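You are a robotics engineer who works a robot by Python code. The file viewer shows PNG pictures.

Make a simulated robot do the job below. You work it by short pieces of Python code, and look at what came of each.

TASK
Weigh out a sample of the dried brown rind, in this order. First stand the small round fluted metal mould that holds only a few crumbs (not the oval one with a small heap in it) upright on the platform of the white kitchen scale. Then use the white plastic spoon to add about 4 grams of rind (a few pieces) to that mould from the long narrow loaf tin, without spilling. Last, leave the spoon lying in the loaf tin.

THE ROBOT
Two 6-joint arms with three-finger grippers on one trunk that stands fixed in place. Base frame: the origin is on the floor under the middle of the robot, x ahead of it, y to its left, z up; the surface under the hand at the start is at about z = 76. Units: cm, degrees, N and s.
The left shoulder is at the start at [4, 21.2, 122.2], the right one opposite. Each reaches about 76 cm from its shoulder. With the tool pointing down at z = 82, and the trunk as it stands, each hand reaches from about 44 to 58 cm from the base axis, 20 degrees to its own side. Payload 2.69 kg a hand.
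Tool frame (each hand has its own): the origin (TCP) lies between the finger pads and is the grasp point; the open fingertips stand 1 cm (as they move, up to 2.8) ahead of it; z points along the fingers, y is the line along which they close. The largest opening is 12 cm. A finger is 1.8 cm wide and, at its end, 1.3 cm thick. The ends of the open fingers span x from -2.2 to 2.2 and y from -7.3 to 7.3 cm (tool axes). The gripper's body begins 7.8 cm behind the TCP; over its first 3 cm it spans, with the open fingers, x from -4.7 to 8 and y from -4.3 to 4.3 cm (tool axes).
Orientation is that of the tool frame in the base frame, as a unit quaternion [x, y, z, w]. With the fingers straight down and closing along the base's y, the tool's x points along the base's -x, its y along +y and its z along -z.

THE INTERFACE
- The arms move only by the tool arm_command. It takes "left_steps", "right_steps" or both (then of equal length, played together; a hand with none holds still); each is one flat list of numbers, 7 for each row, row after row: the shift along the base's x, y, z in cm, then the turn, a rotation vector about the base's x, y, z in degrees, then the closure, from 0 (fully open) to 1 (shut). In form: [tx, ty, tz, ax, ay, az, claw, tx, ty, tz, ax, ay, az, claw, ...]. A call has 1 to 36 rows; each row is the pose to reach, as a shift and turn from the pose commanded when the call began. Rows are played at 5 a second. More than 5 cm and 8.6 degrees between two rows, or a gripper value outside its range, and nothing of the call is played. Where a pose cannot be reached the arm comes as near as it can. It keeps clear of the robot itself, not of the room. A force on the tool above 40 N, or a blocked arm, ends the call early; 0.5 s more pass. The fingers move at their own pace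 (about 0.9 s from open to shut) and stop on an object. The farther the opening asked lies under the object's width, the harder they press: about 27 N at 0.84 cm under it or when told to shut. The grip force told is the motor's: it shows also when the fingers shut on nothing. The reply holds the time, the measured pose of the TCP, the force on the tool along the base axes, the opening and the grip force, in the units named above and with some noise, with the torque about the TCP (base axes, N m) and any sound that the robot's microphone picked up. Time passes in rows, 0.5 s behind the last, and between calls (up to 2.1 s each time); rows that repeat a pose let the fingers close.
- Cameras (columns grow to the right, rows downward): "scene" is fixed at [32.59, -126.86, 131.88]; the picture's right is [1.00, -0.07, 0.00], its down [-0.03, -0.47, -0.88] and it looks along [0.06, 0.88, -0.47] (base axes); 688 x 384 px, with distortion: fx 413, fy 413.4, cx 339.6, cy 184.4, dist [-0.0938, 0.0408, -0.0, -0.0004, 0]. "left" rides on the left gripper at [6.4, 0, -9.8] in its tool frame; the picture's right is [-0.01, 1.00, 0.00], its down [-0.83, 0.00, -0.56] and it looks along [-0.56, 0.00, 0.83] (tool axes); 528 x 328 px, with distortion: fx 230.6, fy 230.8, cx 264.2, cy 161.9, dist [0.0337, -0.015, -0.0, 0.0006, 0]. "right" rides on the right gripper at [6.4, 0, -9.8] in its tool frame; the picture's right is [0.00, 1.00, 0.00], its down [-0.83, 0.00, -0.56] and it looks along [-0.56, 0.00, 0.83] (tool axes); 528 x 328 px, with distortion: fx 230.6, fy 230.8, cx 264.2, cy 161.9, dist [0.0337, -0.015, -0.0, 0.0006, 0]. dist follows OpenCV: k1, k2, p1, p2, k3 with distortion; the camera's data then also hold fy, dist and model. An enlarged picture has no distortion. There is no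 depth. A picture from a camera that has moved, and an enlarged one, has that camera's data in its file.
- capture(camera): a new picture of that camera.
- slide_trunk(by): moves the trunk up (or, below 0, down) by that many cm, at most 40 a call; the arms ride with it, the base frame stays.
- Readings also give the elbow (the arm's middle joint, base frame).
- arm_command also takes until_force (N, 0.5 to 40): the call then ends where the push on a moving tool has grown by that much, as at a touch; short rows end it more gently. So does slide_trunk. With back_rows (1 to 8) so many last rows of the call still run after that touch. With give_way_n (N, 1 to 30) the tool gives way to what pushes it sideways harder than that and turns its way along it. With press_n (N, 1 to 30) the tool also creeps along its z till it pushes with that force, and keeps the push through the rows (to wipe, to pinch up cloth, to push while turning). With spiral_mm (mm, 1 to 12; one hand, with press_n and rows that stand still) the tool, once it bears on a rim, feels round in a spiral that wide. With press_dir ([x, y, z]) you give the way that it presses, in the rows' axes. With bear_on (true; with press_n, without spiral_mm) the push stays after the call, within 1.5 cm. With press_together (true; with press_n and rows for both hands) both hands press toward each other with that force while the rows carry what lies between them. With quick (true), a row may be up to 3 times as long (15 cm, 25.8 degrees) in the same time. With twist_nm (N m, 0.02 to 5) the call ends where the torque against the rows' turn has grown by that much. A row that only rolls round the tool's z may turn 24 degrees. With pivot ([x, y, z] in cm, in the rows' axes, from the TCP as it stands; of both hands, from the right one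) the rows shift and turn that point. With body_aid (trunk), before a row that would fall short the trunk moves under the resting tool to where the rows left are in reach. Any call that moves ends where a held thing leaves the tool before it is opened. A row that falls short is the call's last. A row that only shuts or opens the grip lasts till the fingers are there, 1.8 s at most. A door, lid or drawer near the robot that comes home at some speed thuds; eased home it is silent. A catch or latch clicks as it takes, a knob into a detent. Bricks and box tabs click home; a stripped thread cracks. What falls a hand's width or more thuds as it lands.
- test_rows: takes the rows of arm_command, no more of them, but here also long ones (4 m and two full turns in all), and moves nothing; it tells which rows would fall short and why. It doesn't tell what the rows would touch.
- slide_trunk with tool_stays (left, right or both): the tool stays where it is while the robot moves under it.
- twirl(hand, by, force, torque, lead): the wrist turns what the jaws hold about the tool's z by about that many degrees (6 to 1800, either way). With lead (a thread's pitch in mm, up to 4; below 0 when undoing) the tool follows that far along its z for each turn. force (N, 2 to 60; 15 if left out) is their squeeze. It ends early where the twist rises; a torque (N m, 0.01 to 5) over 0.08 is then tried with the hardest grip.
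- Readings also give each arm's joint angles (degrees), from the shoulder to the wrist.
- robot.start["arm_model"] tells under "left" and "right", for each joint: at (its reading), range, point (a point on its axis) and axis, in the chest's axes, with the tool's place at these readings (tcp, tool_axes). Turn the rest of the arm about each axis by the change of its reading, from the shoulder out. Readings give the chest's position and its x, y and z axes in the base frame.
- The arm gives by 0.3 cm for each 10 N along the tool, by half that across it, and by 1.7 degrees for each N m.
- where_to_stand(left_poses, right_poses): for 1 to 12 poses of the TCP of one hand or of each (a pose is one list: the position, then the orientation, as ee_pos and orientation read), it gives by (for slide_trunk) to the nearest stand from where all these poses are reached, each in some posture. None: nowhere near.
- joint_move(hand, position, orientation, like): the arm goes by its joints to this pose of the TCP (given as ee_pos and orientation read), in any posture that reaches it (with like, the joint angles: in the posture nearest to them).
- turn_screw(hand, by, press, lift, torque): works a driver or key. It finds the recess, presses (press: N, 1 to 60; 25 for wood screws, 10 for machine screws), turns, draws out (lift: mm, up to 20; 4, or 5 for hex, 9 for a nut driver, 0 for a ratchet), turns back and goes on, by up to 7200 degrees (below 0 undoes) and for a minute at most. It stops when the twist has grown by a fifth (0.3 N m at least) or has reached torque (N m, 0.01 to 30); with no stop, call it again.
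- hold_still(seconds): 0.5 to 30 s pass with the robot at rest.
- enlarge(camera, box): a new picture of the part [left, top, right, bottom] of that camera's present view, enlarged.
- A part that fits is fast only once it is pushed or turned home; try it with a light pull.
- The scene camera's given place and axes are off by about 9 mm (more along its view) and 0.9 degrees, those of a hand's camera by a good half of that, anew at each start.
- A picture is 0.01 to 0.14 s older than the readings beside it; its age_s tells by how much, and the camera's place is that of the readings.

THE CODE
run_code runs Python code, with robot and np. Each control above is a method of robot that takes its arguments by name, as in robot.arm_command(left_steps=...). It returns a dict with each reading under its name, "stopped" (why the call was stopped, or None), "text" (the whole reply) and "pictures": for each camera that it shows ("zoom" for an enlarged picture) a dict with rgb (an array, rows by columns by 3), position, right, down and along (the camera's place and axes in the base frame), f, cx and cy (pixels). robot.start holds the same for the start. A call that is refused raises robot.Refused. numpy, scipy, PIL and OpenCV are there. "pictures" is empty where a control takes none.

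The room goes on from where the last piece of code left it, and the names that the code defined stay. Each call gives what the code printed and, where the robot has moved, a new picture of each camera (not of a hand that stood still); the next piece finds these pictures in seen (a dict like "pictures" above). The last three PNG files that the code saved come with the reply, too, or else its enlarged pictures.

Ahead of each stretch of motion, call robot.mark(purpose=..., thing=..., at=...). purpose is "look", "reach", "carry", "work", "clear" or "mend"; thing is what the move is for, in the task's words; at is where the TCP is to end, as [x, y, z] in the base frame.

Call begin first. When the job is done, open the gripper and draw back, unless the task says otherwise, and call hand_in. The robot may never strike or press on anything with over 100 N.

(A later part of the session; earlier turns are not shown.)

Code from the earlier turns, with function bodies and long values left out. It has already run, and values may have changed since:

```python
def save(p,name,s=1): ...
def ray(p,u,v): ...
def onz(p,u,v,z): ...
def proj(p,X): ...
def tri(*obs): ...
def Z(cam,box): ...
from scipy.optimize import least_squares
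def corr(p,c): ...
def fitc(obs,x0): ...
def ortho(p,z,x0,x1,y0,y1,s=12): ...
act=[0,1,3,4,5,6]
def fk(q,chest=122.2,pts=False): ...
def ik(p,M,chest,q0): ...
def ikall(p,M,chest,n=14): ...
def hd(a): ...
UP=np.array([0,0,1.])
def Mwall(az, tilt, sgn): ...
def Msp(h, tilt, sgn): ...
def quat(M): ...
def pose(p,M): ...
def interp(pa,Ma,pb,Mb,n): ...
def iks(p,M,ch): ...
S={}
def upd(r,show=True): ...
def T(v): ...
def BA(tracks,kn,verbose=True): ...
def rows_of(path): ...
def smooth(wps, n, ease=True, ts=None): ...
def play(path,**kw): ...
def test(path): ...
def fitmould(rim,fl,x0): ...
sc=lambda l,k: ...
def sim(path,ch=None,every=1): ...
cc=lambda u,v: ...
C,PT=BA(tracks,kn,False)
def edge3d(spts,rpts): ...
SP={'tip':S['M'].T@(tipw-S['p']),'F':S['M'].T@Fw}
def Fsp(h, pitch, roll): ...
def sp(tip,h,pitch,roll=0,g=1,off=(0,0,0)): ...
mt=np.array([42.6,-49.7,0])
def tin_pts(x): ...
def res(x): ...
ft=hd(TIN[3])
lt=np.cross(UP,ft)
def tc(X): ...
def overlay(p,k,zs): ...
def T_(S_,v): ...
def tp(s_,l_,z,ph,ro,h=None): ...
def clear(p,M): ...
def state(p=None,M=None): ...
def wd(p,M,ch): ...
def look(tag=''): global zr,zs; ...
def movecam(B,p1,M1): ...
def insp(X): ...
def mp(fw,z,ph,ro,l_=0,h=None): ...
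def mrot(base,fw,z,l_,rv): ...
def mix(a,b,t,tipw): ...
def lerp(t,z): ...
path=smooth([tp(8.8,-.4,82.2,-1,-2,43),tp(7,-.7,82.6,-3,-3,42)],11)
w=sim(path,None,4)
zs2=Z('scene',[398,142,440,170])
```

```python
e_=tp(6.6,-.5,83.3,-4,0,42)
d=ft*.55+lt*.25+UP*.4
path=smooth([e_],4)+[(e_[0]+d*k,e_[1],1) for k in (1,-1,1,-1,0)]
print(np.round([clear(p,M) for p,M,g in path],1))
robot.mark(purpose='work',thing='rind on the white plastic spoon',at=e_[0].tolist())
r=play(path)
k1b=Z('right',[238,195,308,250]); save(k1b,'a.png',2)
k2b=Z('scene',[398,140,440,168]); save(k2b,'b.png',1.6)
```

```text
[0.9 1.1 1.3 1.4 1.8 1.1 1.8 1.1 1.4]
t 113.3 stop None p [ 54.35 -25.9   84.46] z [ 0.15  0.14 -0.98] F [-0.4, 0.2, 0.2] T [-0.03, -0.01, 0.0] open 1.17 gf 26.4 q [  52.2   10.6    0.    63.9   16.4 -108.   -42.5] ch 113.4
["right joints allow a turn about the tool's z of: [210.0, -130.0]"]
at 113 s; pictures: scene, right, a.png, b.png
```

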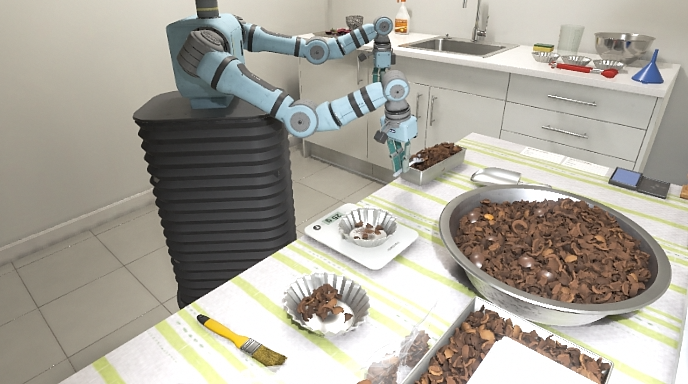

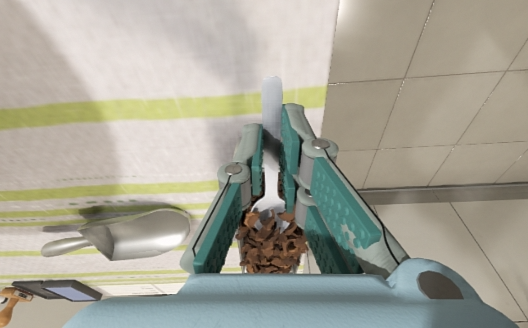

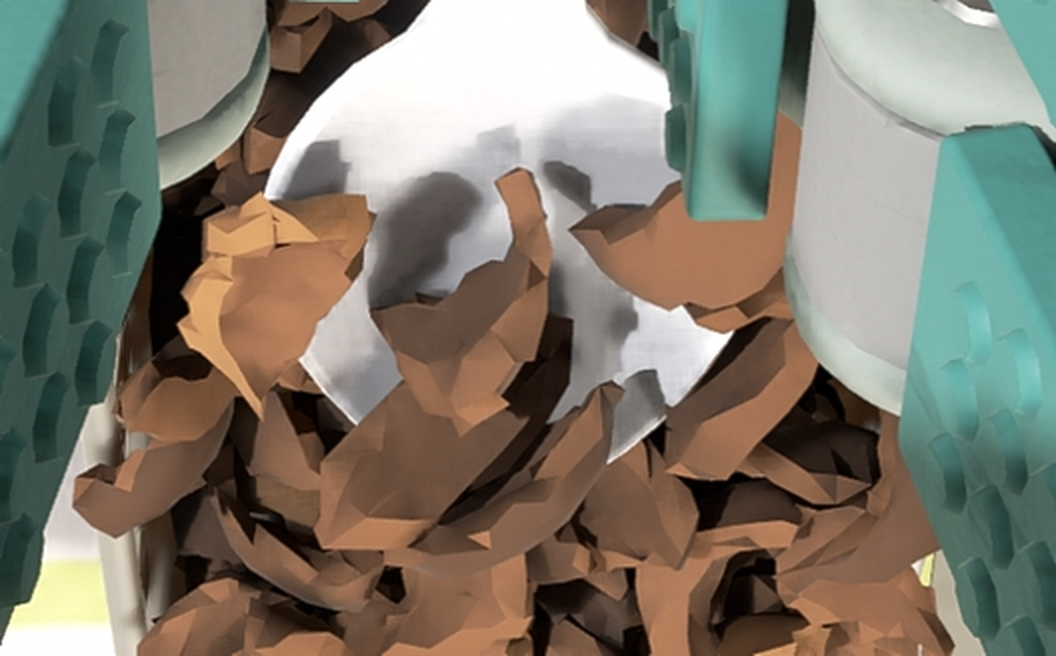

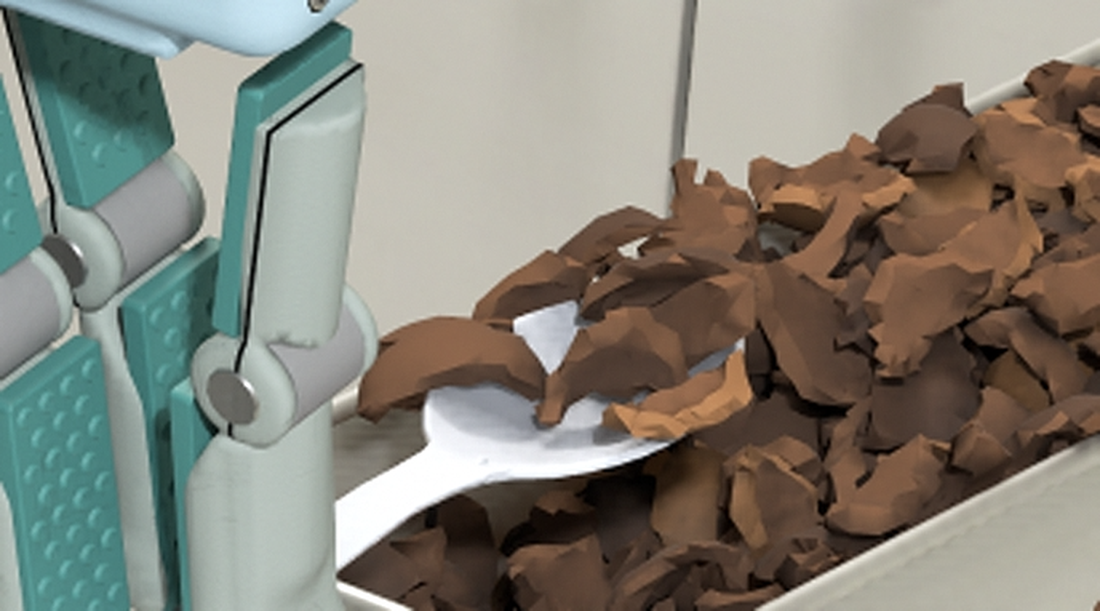

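```python
over=mp(2,84.6,-3,0)
path=smooth([sp(np.array([54,-31,85.0]),50,-4,0),over],34)
w=sim(path,None,8); test(path); print(np.round([clear(p,M) for p,M,g in path[:14]],1))
if w<.1:
    robot.mark(purpose='carry',thing='rind on the white plastic spoon',at=over[0].tolist())
    r=play(path)
    a=Z('right',[215,165,330,276]); save(a,'a.png',1.6); b=Z('scene',[330,150,480,255]); save(b,'b.png',1.6); t8=Z('scene',[395,135,475,190]); save(t8,'c.png',2)
```

```text
0 [ 54.25 -26.07  84.45] [  52.   11.   64.   17. -108.  -43.] 0.0
8 [ 51.23 -31.08  85.33] [  48.   19.   72.   25. -113.  -46.] 0.0
16 [ 45.42 -41.8   86.14] [  41.   39.   75.   44. -113.  -56.] 0.0
24 [ 40.22 -52.83  86.07] [  41.   53.   58.   51. -107.  -80.] 0.0
32 [ 37.96 -58.21  85.95] [  51.   55.   39.   43. -104.  -99.] 0.0
33 [ 37.93 -58.29  85.95] [  51.   55.   38.   43. -104. -100.] 0.0
every row is in reach
[1.5 1.5 1.6 1.6 1.6 1.6 1.7 1.9 2.3 2.9 3.8 4.7 5.8 7. ]
t 120.6 stop None p [ 37.93 -58.21  86.03] z [ 0.09  0.17 -0.98] F [0.3, -0.2, 0.6] T [0.02, 0.01, 0.03] open 1.17 gf 26.7 q [  50.6   55.2    0.    39.4   43.3 -104.2  -98.7] ch 113.4
["right joints allow a turn about the tool's z of: [270.0, -70.0]"]
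at 121 s; pictures: scene, right, a.png, b.png, c.png
```

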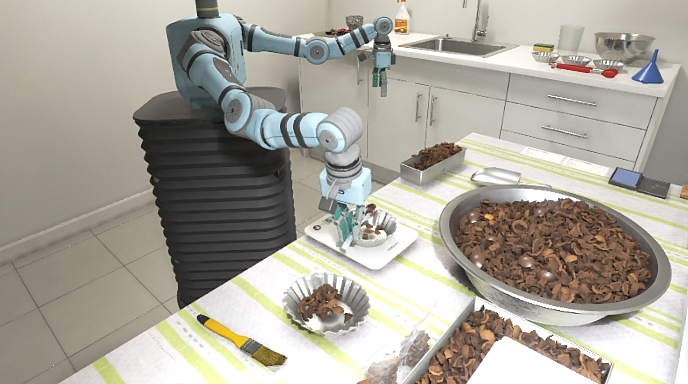

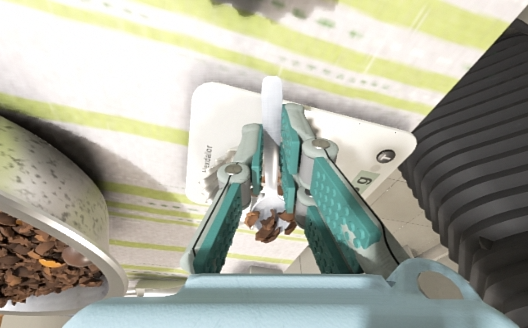

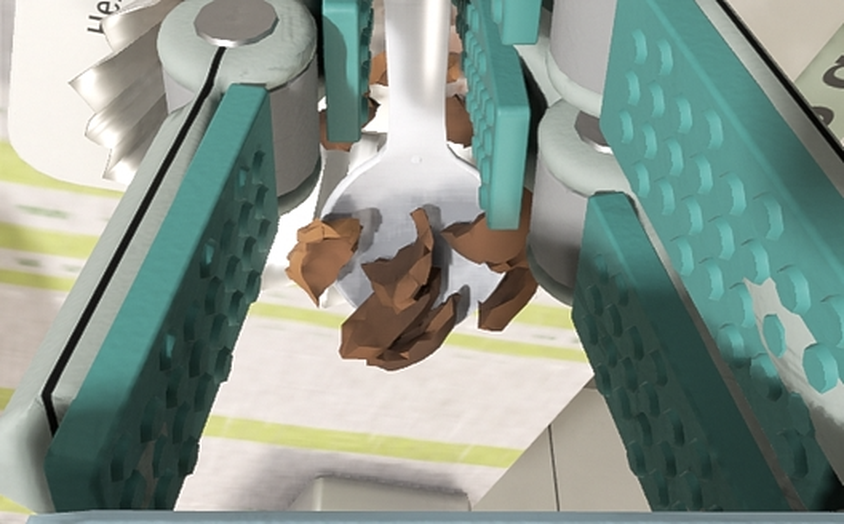

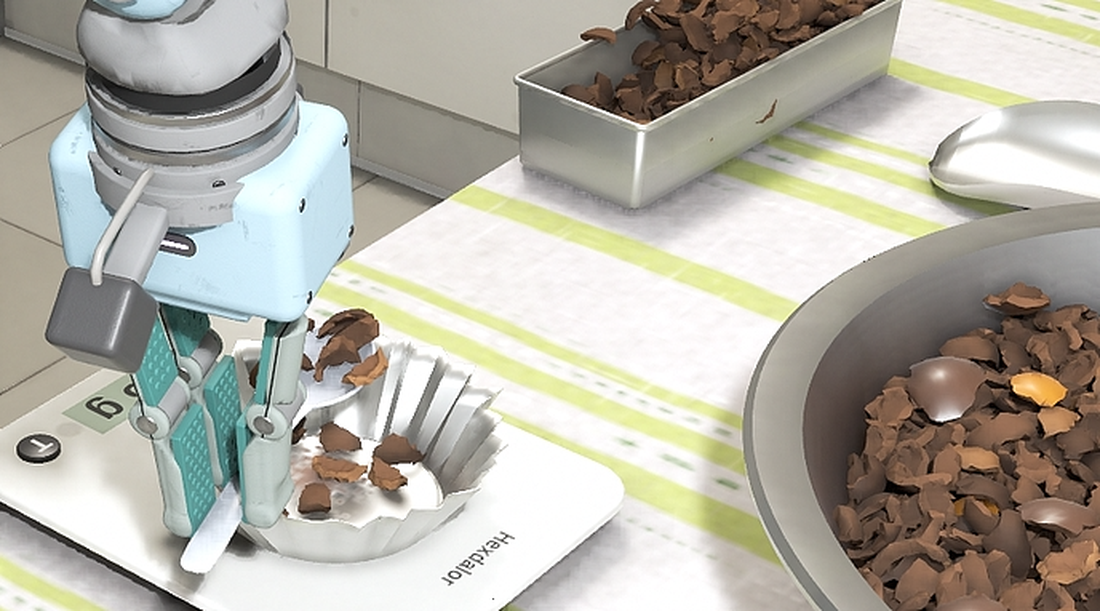

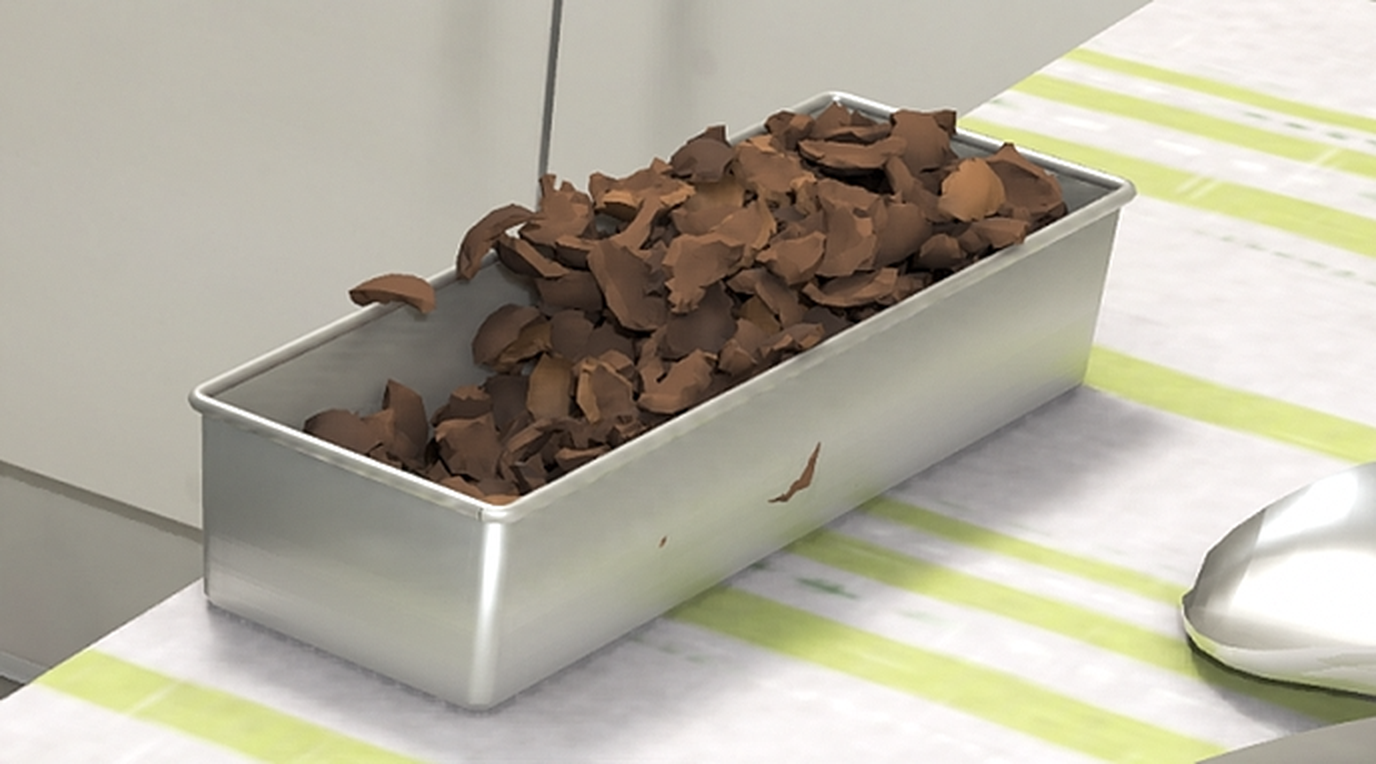

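```python
path=smooth([mp(2,82.8,8,0),mp(1.6,81,20,4),mp(1.2,80.3,30,10,-.3),mp(.7,80.3,38,16,-.5),mp(.1,80.4,49,22,-.7),mp(-.5,80.6,58,28,-.8)],27)
w=sim(path,None,6); test(path)
robot.mark(purpose='work',thing='rind into the round fluted mould',at=path[-1][0].tolist())
if w<.1: r=play(path)
def lookm():
    a=Z('right',[215,165,330,276]); b=Z('scene',[305,190,415,260]); save(a,'a.png',1.5); save(b,'b.png',1.4)
lookm()
```

```text
0 [ 37.93 -58.28  85.96] [  51.   55.   39.   42. -104.  -99.] 0.0
6 [ 38.15 -57.86  86.37] [  46.   52.   52.   35. -108.  -92.] 0.0
12 [ 38.66 -56.79  87.59] [  35.   48.   78.   19. -113.  -84.] 0.0
18 [ 39.46 -55.37  90.1 ] [  29.   40.   95.   -6. -114.  -91.] 0.0
24 [ 39.92 -54.33  91.33] [  25.   34.  101.  -21. -110.  -99.] 0.0
26 [ 39.95 -54.25  91.41] [  25.   34.  102.  -22. -110. -100.] 0.0
every row is in reach
t 126.0 stop None p [ 39.85 -54.15  91.35] z [ 0.1  -0.81 -0.58] F [0.1, -0.5, 0.2] T [-0.01, 0.0, 0.0] open 1.17 gf 27.4 q [  25.2   33.8    0.   101.5  -22.1 -110.   -99.8] ch 113.4
["right joints allow a turn about the tool's z of: [270.0, -70.0]"]
at 126 s; pictures: scene, right, a.png, b.png
```

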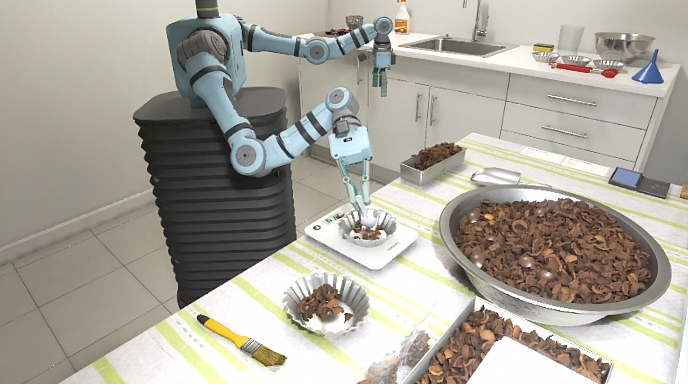

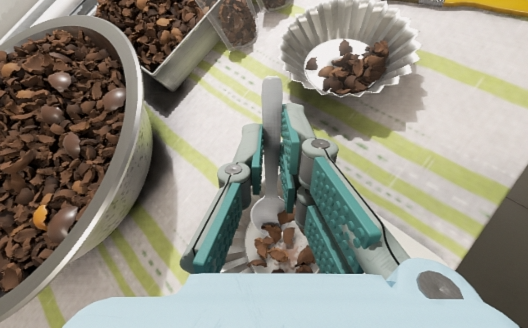

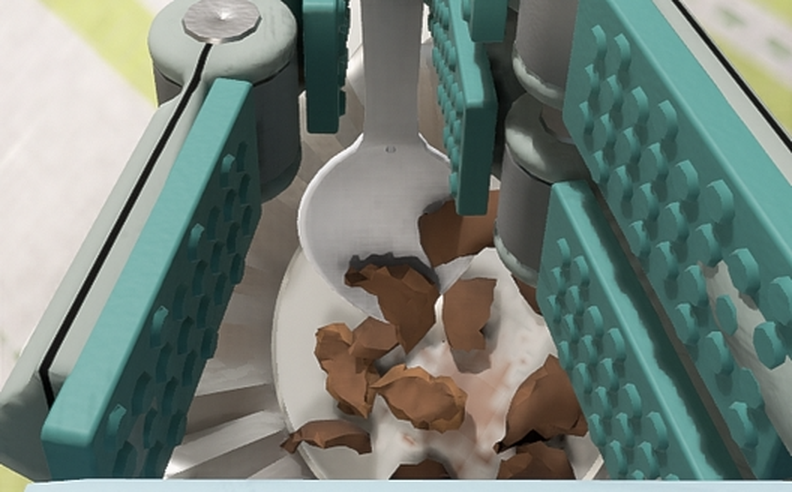

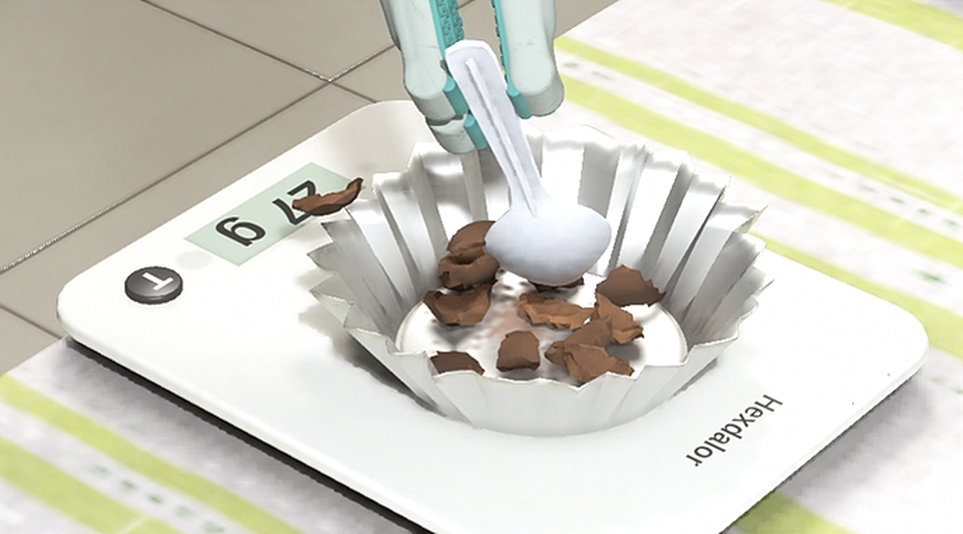

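```python
robot.capture(camera='scene')
a=Z('scene',[318,200,366,232]); save(a,'a.png',1.8)
b=Z('scene',[335,205,400,250]); save(b,'b.png',1.8)
c_=Z('right',[270,170,430,276]); save(c_,'c.png',1.6)
```

```text
at 126 s; pictures: a.png, b.png, c.png
```

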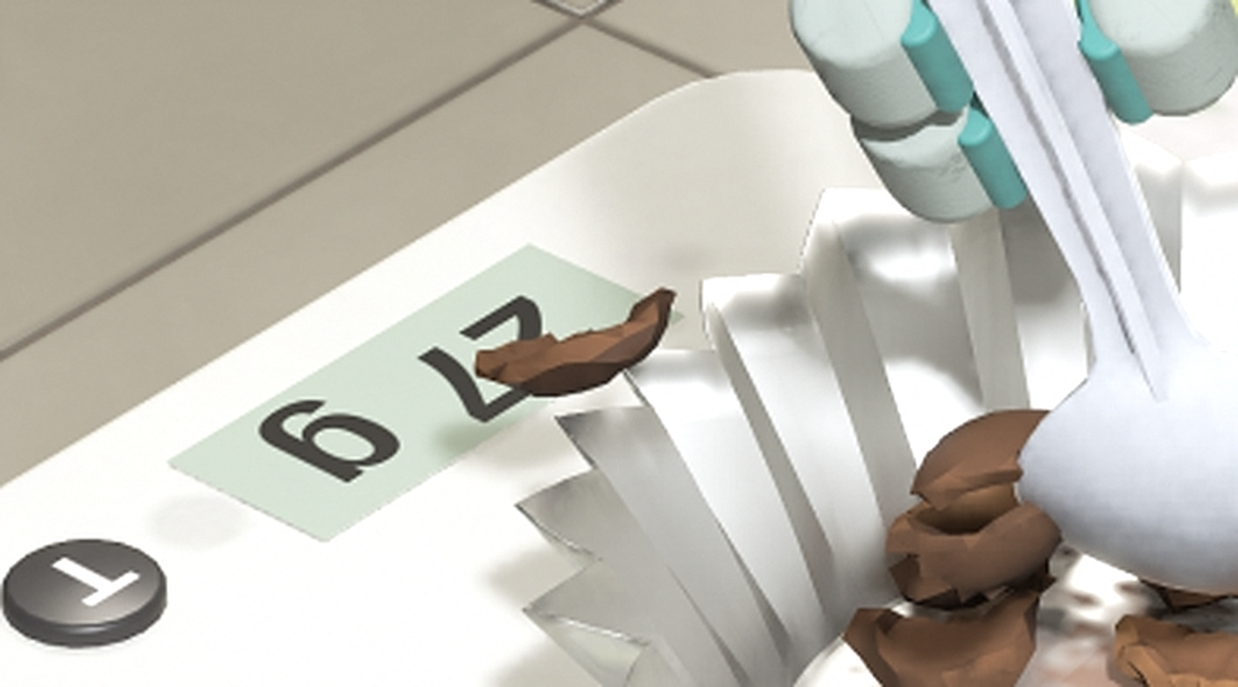

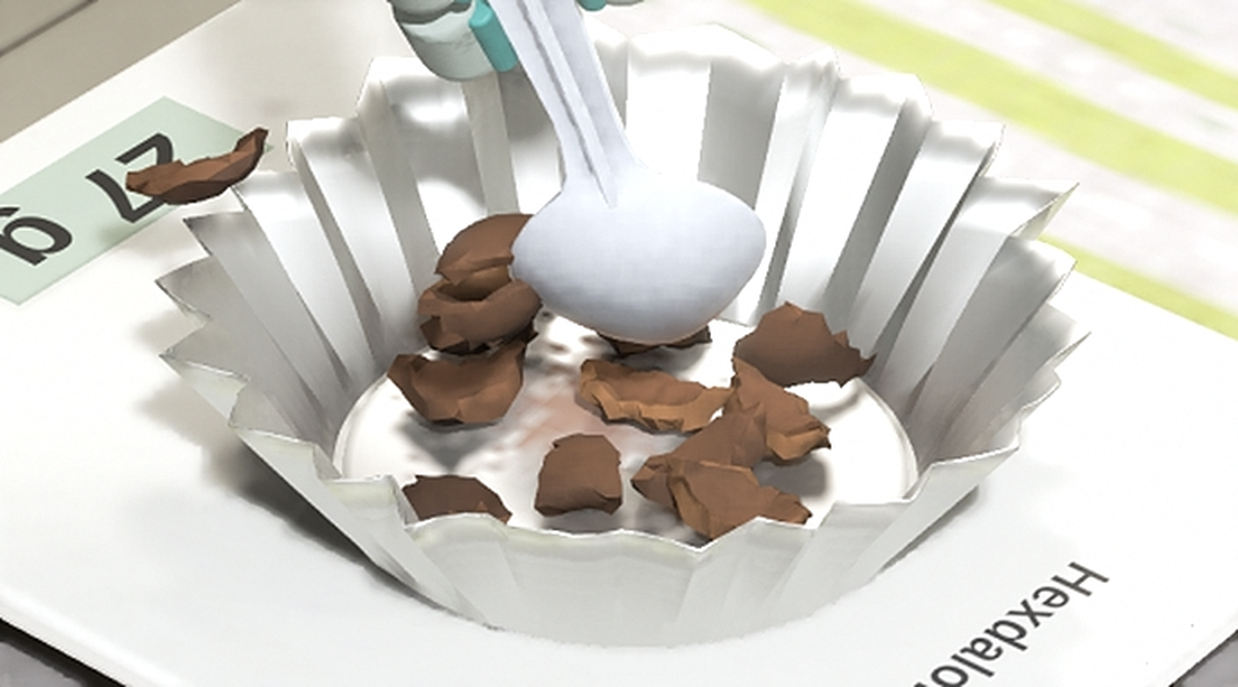

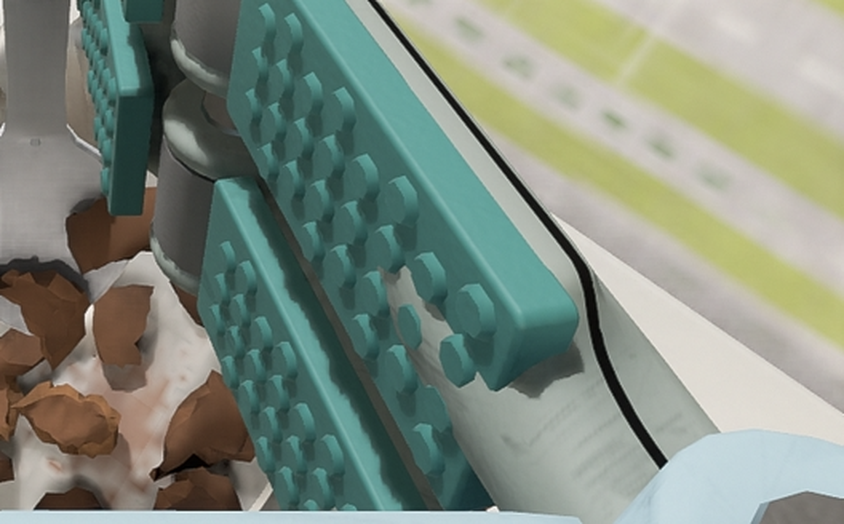

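```python
fl_s=a
path=smooth([mp(.1,81,46,21,-.7),mp(.8,81.6,28,10,-.5,60),mp(1.6,83,8,0,-.2,52),mp(2,84.6,-4,0,0,45)],20)
w=sim(path,None,3); test(path)
robot.mark(purpose='carry',thing='white plastic spoon',at=path[-1][0].tolist())
if w<.1:
    r=play(path)
    f9r=Z('right',[230,120,440,260]); save(f9r,'a.png',2); f9s=Z('scene',[305,185,415,260]); save(f9s,'b.png',1.5)
```

```text
0 [ 39.93 -54.3   91.39] [  25.   34.  101.  -21. -110.  -99.] 0.0
3 [ 39.66 -54.98  91.06] [  27.   38.   99.  -12. -112.  -95.] 0.0
6 [ 39.08 -56.18  90.17] [  31.   44.   92.    4. -115.  -87.] 0.0
9 [ 38.27 -57.22  88.65] [  36.   50.   78.   22. -113.  -82.] 0.0
12 [ 37.16 -57.4   87.06] [  40.   54.   64.   37. -111.  -78.] 0.0
15 [ 36.18 -57.14  86.12] [  36.   59.   59.   53. -106.  -73.] 0.0
18 [ 35.65 -56.6   85.76] [ 26.  65.  63.  67. -99. -67.] 0.0
19 [ 35.61 -56.56  85.74] [ 26.  65.  64.  68. -98. -66.] 0.0
every row is in reach
t 130.4 stop None p [ 35.57 -56.43  85.72] z [ 0.15  0.15 -0.98] F [-0.1, -0.4, 0.3] T [-0.02, 0.0, -0.01] open 1.17 gf 27.2 q [ 26.1  65.1   0.   63.3  68.1 -98.5 -66.8] ch 113.4
["right joints allow a turn about the tool's z of: [230.0, -100.0]"]
at 131 s; pictures: scene, right, a.png, b.png
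```

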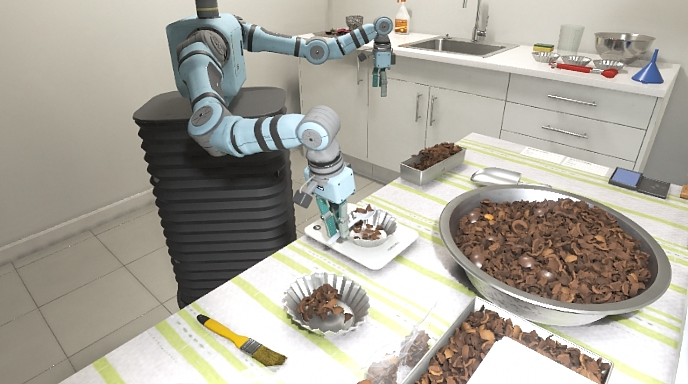

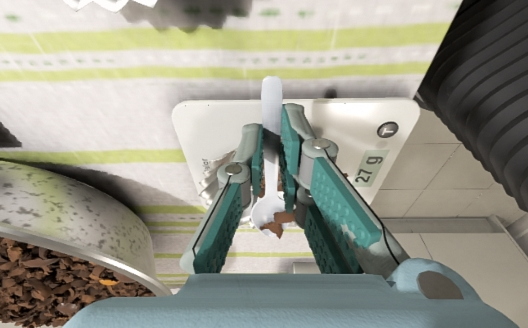

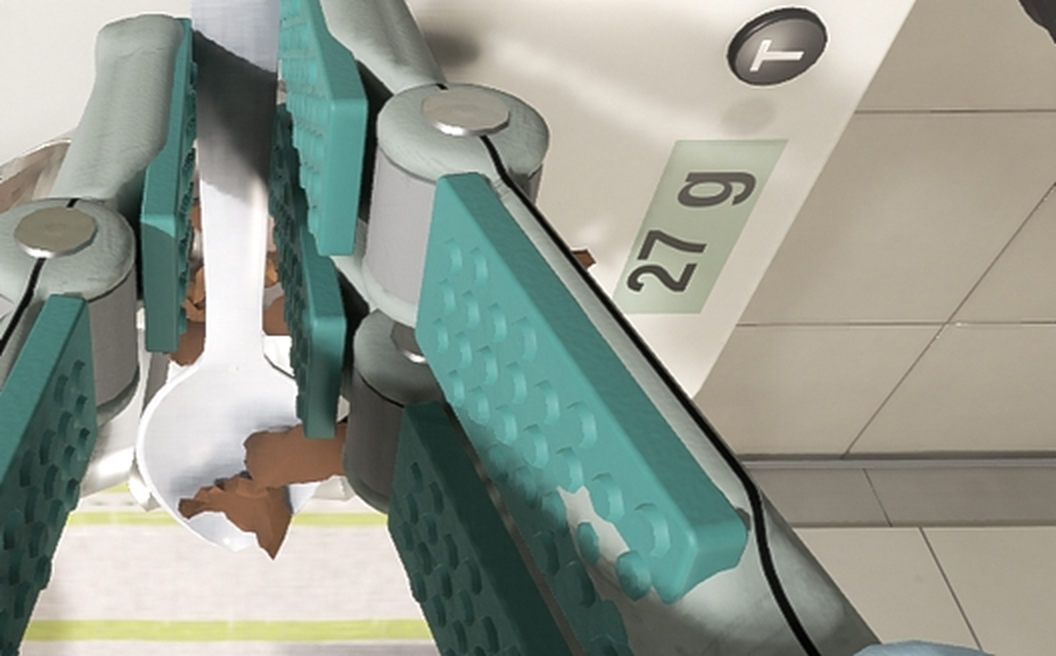

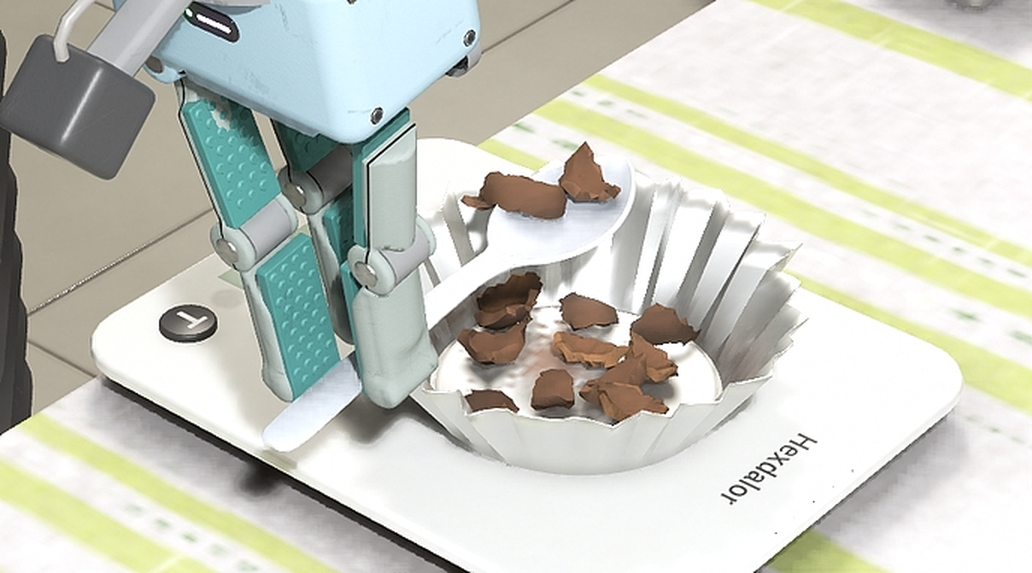

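```python
Af=corr(fl_s,C['s']); Bf=corr(f9r,C['r'])
for uv in ((478,362),(670,293),(560,375)):
    X,e=tri((Af,uv[0]/1.8,uv[1]/1.8),(Bf,592/2,257/2)); print(X,e,'r',np.linalg.norm((X-mt)[:2]))
for z in (81.2,81.6,82):
    print(z,[onz(Af,u/1.8,v/1.8,z) for u,v in ((478,362),(575,360),(670,293))])
print([onz(Af,u/1.8,v/1.8,81.2) for u,v in ((515,505),(555,417),(625,372),(703,281),(822,190))])
b=Z('right',[320,155,372,195]); save(b,'a.png',1.5)
A9=corr(f9s,C['s']); print(fitc([(Af,sc([(522,610),(515,505),(555,417),(625,372),(703,281),(822,190)],1.8)),(A9,sc([(802,244),(808,320),(775,375),(724,398),(590,424),(765,213),(722,190)],1.5))],[42.6,-49.7,81.2,6.85])[0])
pts=np.array([onz(Af,u,v,81.2) for u,v in sc([(522,610),(515,505),(555,417),(625,372),(703,281),(822,190)],1.8)]+[onz(A9,u,v,81.2) for u,v in sc([(802,244),(808,320),(775,375),(724,398),(590,424),(765,213),(722,190)],1.5)])
print(least_squares(lambda x:np.linalg.norm(pts[:,:2]-x[:2],axis=1)-x[2],[42,-49,7]).x)
```

```text
[ 35.37 -47.4   81.52] [0.0562794494093155, 0.05627944940930889] r 7.589939450051349
[ 37.33 -42.63  78.45] [0.7257177073831828, 0.7257177073831724] r 8.823976207417534
[ 36.29 -44.89  79.57] [0.05716693478103578, 0.057166934781029015] r 7.932191117975718
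81.2 [array([ 35.36, -47.  ,  81.2 ]), array([ 36.38, -47.04,  81.2 ]), array([ 37.47, -45.8 ,  81.2 ])]
81.6 [array([ 35.33, -47.63,  81.6 ]), array([ 36.35, -47.66,  81.6 ]), array([ 37.43, -46.43,  81.6 ])]
82 [array([ 35.31, -48.25,  82.  ]), array([ 36.32, -48.29,  82.  ]), array([ 37.39, -47.06,  82.  ])]
[array([ 35.61, -49.75,  81.2 ]), array([ 36.11, -48.13,  81.2 ]), array([ 36.9 , -47.32,  81.2 ]), array([ 37.84, -45.58,  81.2 ]), array([ 39.26, -43.83,  81.2 ])]
[  32.62 -126.12  131.98    0.  ]
[ 42.66 -49.92   6.82]
at 131 s; pictures: a.png
```

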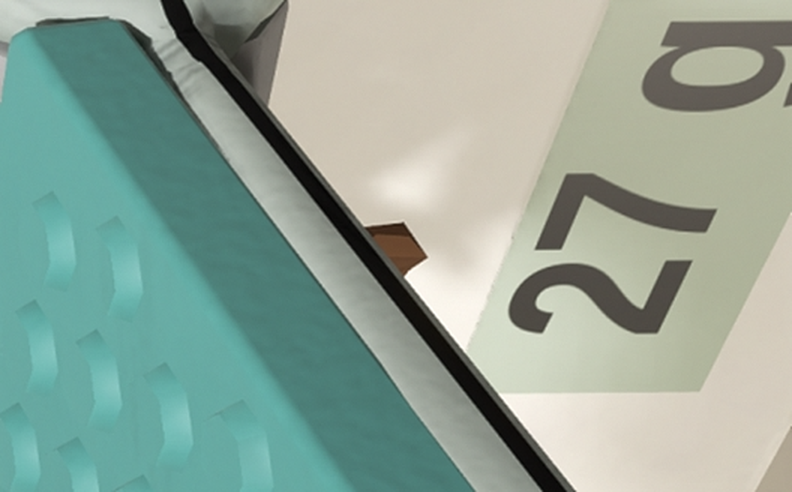

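```python
mt=np.array([42.66,-49.92,0]); AZ=160
OFF=(-2.3,-1.65,-.15)
def ep(r_,z,ph=5,ro=-18,h=50,az=None): return sp(mt+hd(AZ if az is None else az)*r_+UP*z,h,ph,ro,off=OFF)
path=smooth([ep(5.5,84.2,2,-9,48),ep(8.6,83,5,-17),ep(8.6,81.2)],14)
w=sim(path,None,2); test(path)
q=ik(*path[-1][:2],S['ch'],S['q'])[0]
for a in ((7.3,81.25),(6.8,81.55),(6,81.8),(4.8,81.9),(3,83)):
    q,e=ik(*ep(*a)[:2],S['ch'],q); print(a,np.round(q[act]),round(e,2)); w=max(w,e)
if w<.1:
    robot.mark(purpose='mend',thing='piece of rind on the rim of the mould',at=path[-1][0].tolist())
    r=play(path)
    n1=Z('right',[205,165,320,270]); save(n1,'a.png',2); n2=Z('scene',[315,198,375,240]); save(n2,'b.png',1.8)
```

```text
0 [ 35.47 -56.49  85.8 ] [ 25.  66.  64.  69. -98. -66.] 0.0
2 [ 34.45 -55.94  86.18] [ 22.  68.  67.  72. -99. -64.] 0.0
4 [ 32.71 -55.06  86.64] [  18.   71.   71.   76. -100.  -61.] 0.0
6 [ 30.72 -54.2   86.87] [  15.   72.   74.   78. -104.  -60.] 0.0
8 [ 28.67 -53.52  86.73] [  17.   70.   73.   76. -111.  -61.] 0.0
10 [ 27.9  -53.3   86.13] [  19.   68.   70.   73. -115.  -63.] 0.12
12 [ 27.93 -53.32  84.76] [  20.   66.   68.   70. -115.  -65.] 0.06
13 [ 27.94 -53.33  84.55] [  20.   65.   67.   69. -115.  -65.] 0.03
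every row is in reach
(7.3, 81.25) [  23.   64.   65.   66. -115.  -67.] 0.65
(6.8, 81.55) [  24.   63.   64.   66. -115.  -67.] 0.94
(6, 81.8) [  26.   63.   63.   64. -115.  -68.] 1.35
(4.8, 81.9) [  31.   60.   59.   59. -115.  -71.] 1.81
(3, 83) [  62.   50.   25.   24. -115.  -91.] 0.83
at 131 s; pictures: scene
```

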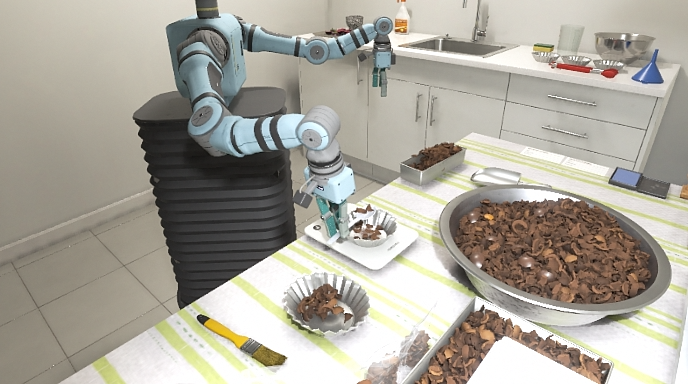

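```python
def ep(r_,z,ph=3,ro=-14,h=50,az=None): return sp(mt+hd(AZ if az is None else az)*r_+UP*z,h,ph,ro,off=OFF)
path=smooth([ep(5.5,84.2,1,-7,48),ep(8.6,83,3,-13),ep(8.6,81.2)],14)
w=sim(path,None,4); test(path)
q=ik(*path[-1][:2],S['ch'],S['q'])[0]
for a in ((7.3,81.25),(6.8,81.55),(6,81.9),(4.8,82)):
    q,e=ik(*ep(*a)[:2],S['ch'],q); print(a,np.round(q[act]),round(e,2)); w=max(w,e)
if w<.15:
    robot.mark(purpose='mend',thing='piece of rind on the rim of the mould',at=path[-1][0].tolist())
    r=play(path)
    n1=Z('right',[205,165,320,270]); save(n1,'a.png',2); n2=Z('scene',[315,198,375,240]); save(n2,'b.png',1.8)
```

```text
0 [ 35.48 -56.49  85.79] [ 25.  66.  64.  69. -98. -66.] 0.0
4 [ 32.76 -55.08  86.52] [ 15.  72.  72.  78. -97. -61.] 0.0
8 [ 28.5  -53.5   86.44] [  5.  78.  77.  87. -99. -59.] 0.0
12 [ 27.72 -53.3   84.35] [   9.   72.   73.   81. -104.  -62.] 0.0
13 [ 27.73 -53.3   84.16] [   9.   72.   73.   80. -104.  -62.] 0.0
every row is in reach
(7.3, 81.25) [  18.   67.   68.   72. -109.  -65.] 0.0
(6.8, 81.55) [  21.   66.   67.   70. -111.  -66.] 0.0
(6, 81.9) [  26.   63.   64.   65. -113.  -69.] 0.0
(4.8, 82) [  31.   60.   59.   59. -115.  -72.] 0.12
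t 133.7 stop None p [ 27.67 -53.19  84.19] z [-0.12  0.22 -0.97] F [-0.3, 0.4, -0.8] T [0.02, 0.01, -0.04] open 1.17 gf 27.0 q [   8.5   72.4    0.    73.8   81.5 -103.5  -61.5] ch 113.4
["right joints allow a turn about the tool's z of: [230.0, -110.0]"]
at 134 s; pictures: scene, right, a.png, b.png
```

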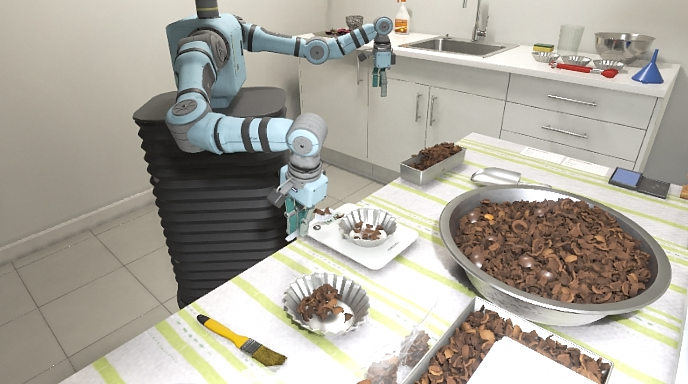

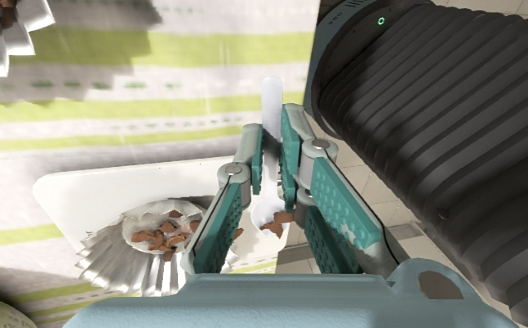

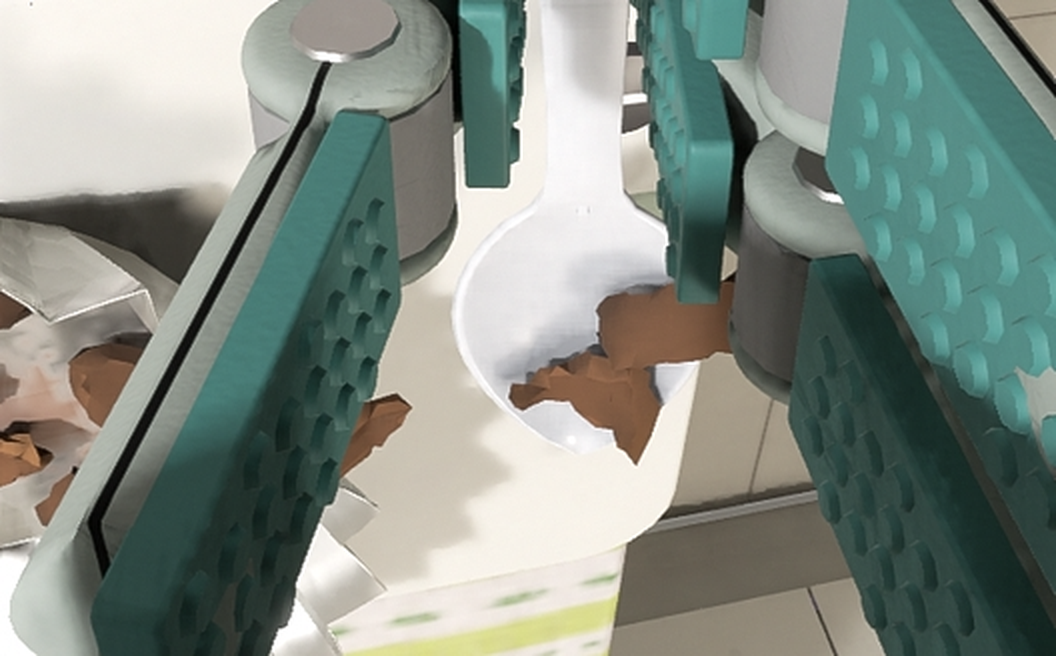

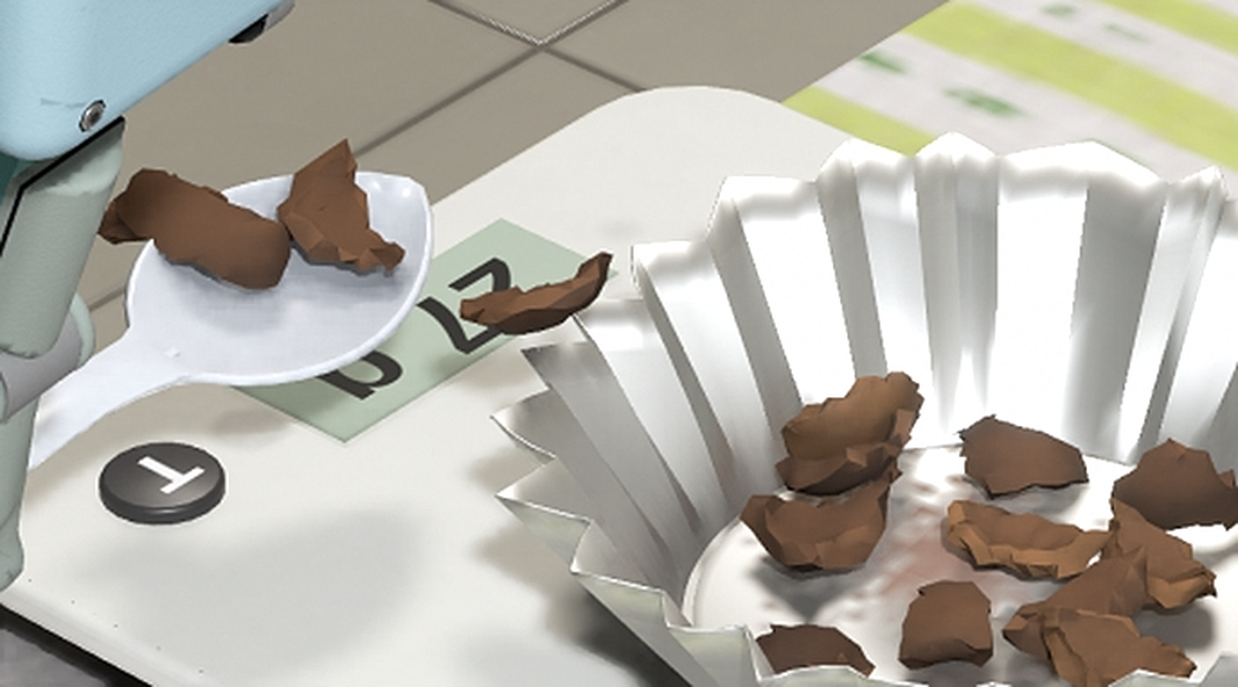

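```python
An=corr(n2,C['s']); Bn=corr(n1,C['r'])
for n,a_,b_ in (('flake end',(463,309),(403,402)),('spoon tip',(421,184),(580,454)),('flute A',(633,246),(378,506)),('flute B',(725,177),(387,590)),('flute A2',(575,315),(378,506)),('flake mid',(520,312),(355,445))):
    X,e=tri((An,a_[0]/1.8,a_[1]/1.8),(Bn,b_[0]/2,b_[1]/2)); print(n,X,round(e[0],2),'r',round(np.linalg.norm((X-mt)[:2]),2))
print('model tip',T(SP['tip']),'edge',T(SP['tip']+SP['F']@np.array(OFF)),proj(An,T(SP['tip']+SP['F']@np.array(OFF)))*1.8,proj(Bn,T(SP['tip']+SP['F']@np.array(OFF)))*2)
print(tri((An,463/1.8,309/1.8),(Bn,403/2,402/2),(Bf,592/2,257/2)))
```

```text
flake end [ 35.38 -47.2   81.42] 0.08 r 7.77
spoon tip [ 34.93 -43.76  81.37] 0.1 r 9.88
flute A [ 37.87 -45.14  80.99] 0.04 r 6.76
flute B [ 39.3  -43.59  81.16] 0.08 r 7.16
flute A2 [ 37.05 -46.3   81.24] 0.58 r 6.68
flake mid [ 36.18 -47.45  81.6 ] 0.17 r 6.93
model tip [ 34.81 -44.07  81.68] edge [ 34.52 -46.86  81.25] [[400.92 302.98]] [[459.16 360.07]]
(array([ 35.41, -47.2 ,  81.42]), [0.0892980626114874, 0.07603189316101354, 0.043343747579773384])
at 134 s; pictures: none, as the robot has not moved
```

```python
path=smooth([ep(7.7,81.3),ep(7.2,81.5),ep(6.6,81.8)],9)
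w=sim(path,None,4)
robot.mark(purpose='mend',thing='piece of rind on the rim of the mould',at=path[-1][0].tolist())
r=play(path)
n1=Z('right',[205,165,320,270]); save(n1,'a.png',2); n2=Z('scene',[315,198,375,240]); save(n2,'b.png',1.8)
```

```text
0 [ 27.79 -53.32  84.16] [  10.   71.   73.   80. -104.  -62.] 0.0
4 [ 28.87 -53.72  84.37] [  17.   67.   69.   73. -109.  -65.] 0.0
8 [ 29.61 -53.99  84.76] [  22.   65.   66.   69. -112.  -67.] 0.0
t 135.7 stop None p [ 29.73 -53.88  84.67] z [-0.12  0.22 -0.97] F [0.0, 0.8, 0.1] T [0.03, 0.01, 0.0] open 1.17 gf 27.2 q [  21.6   65.4    0.    66.8   69.3 -111.8  -66.1] ch 113.4
["right joints allow a turn about the tool's z of: [230.0, -100.0]"]
at 136 s; pictures: scene, right, a.png, b.png
```

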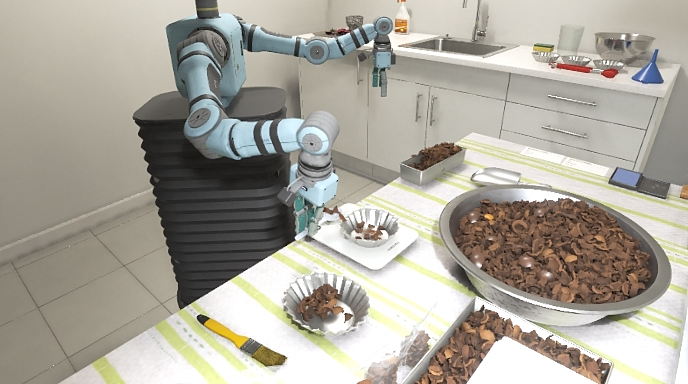

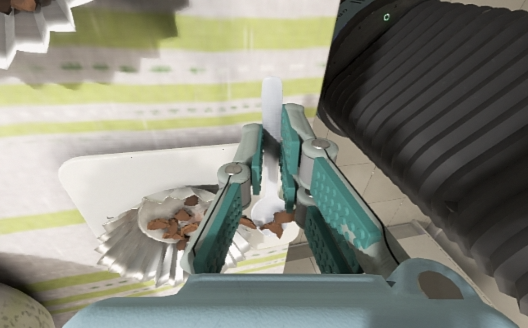

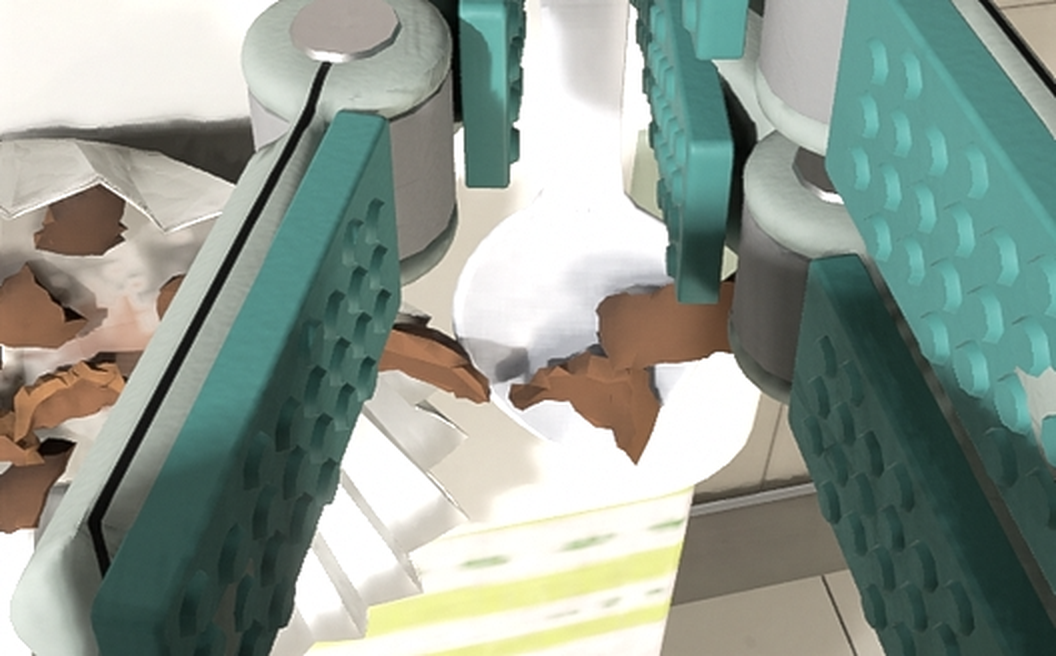

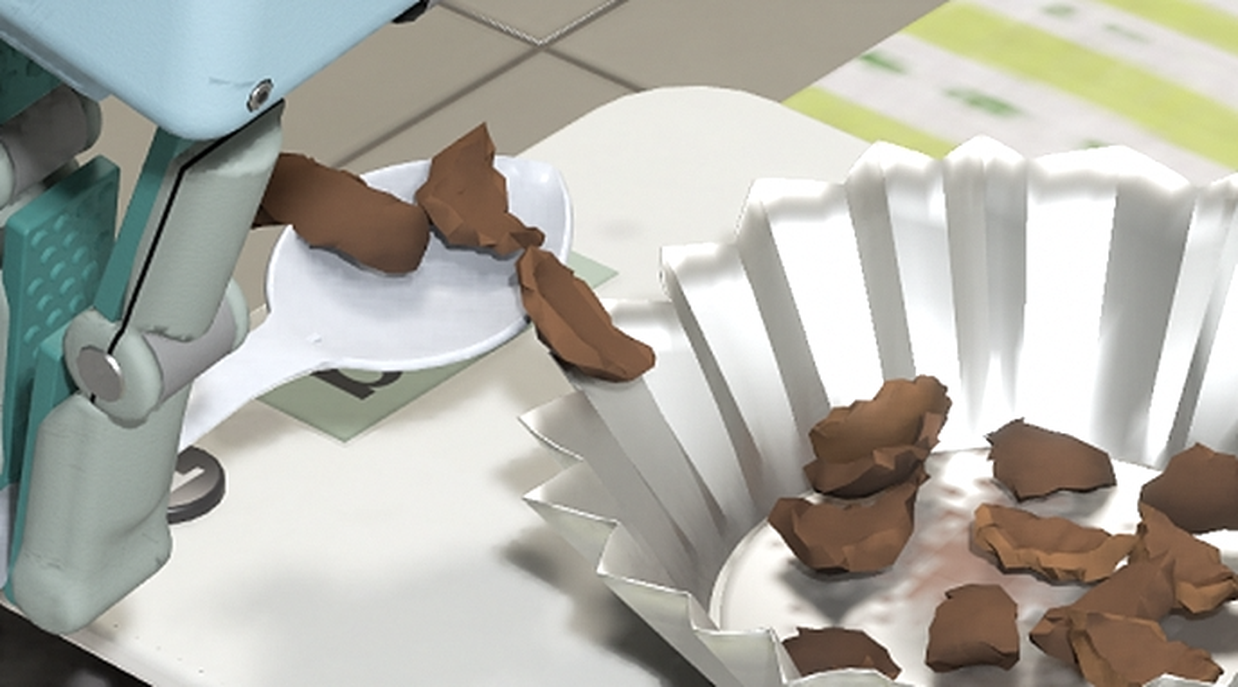

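```python
path=smooth([ep(6.3,82.15),ep(5.4,82.35,3,-13.5),ep(4.3,82.4,2.5,-12.5)],9)
w=sim(path,None,4)
robot.mark(purpose='mend',thing='piece of rind on the rim of the mould',at=path[-1][0].tolist())
r=play(path)
n1=Z('right',[205,165,320,270]); save(n1,'a.png',1.6); n2=Z('scene',[315,195,400,250]); save(n2,'b.png',1.8)
```

```text
0 [ 29.65 -54.    84.83] [  22.   65.   66.   68. -112.  -67.] 0.0
4 [ 30.8  -54.41  85.3 ] [  28.   62.   62.   62. -115.  -70.] 0.0
8 [ 31.71 -54.75  85.24] [  31.   61.   60.   59. -114.  -72.] 0.0
t 138.3 stop None p [ 31.74 -54.67  85.18] z [-0.1   0.21 -0.97] F [-0.2, -0.1, -1.3] T [-0.01, 0.02, -0.02] open 1.17 gf 26.8 q [  31.3   60.8    0.    60.2   59.3 -114.7  -71.2] ch 113.4
["right joints allow a turn about the tool's z of: [240.0, -100.0]"]
at 139 s; pictures: scene, right, a.png, b.png
```

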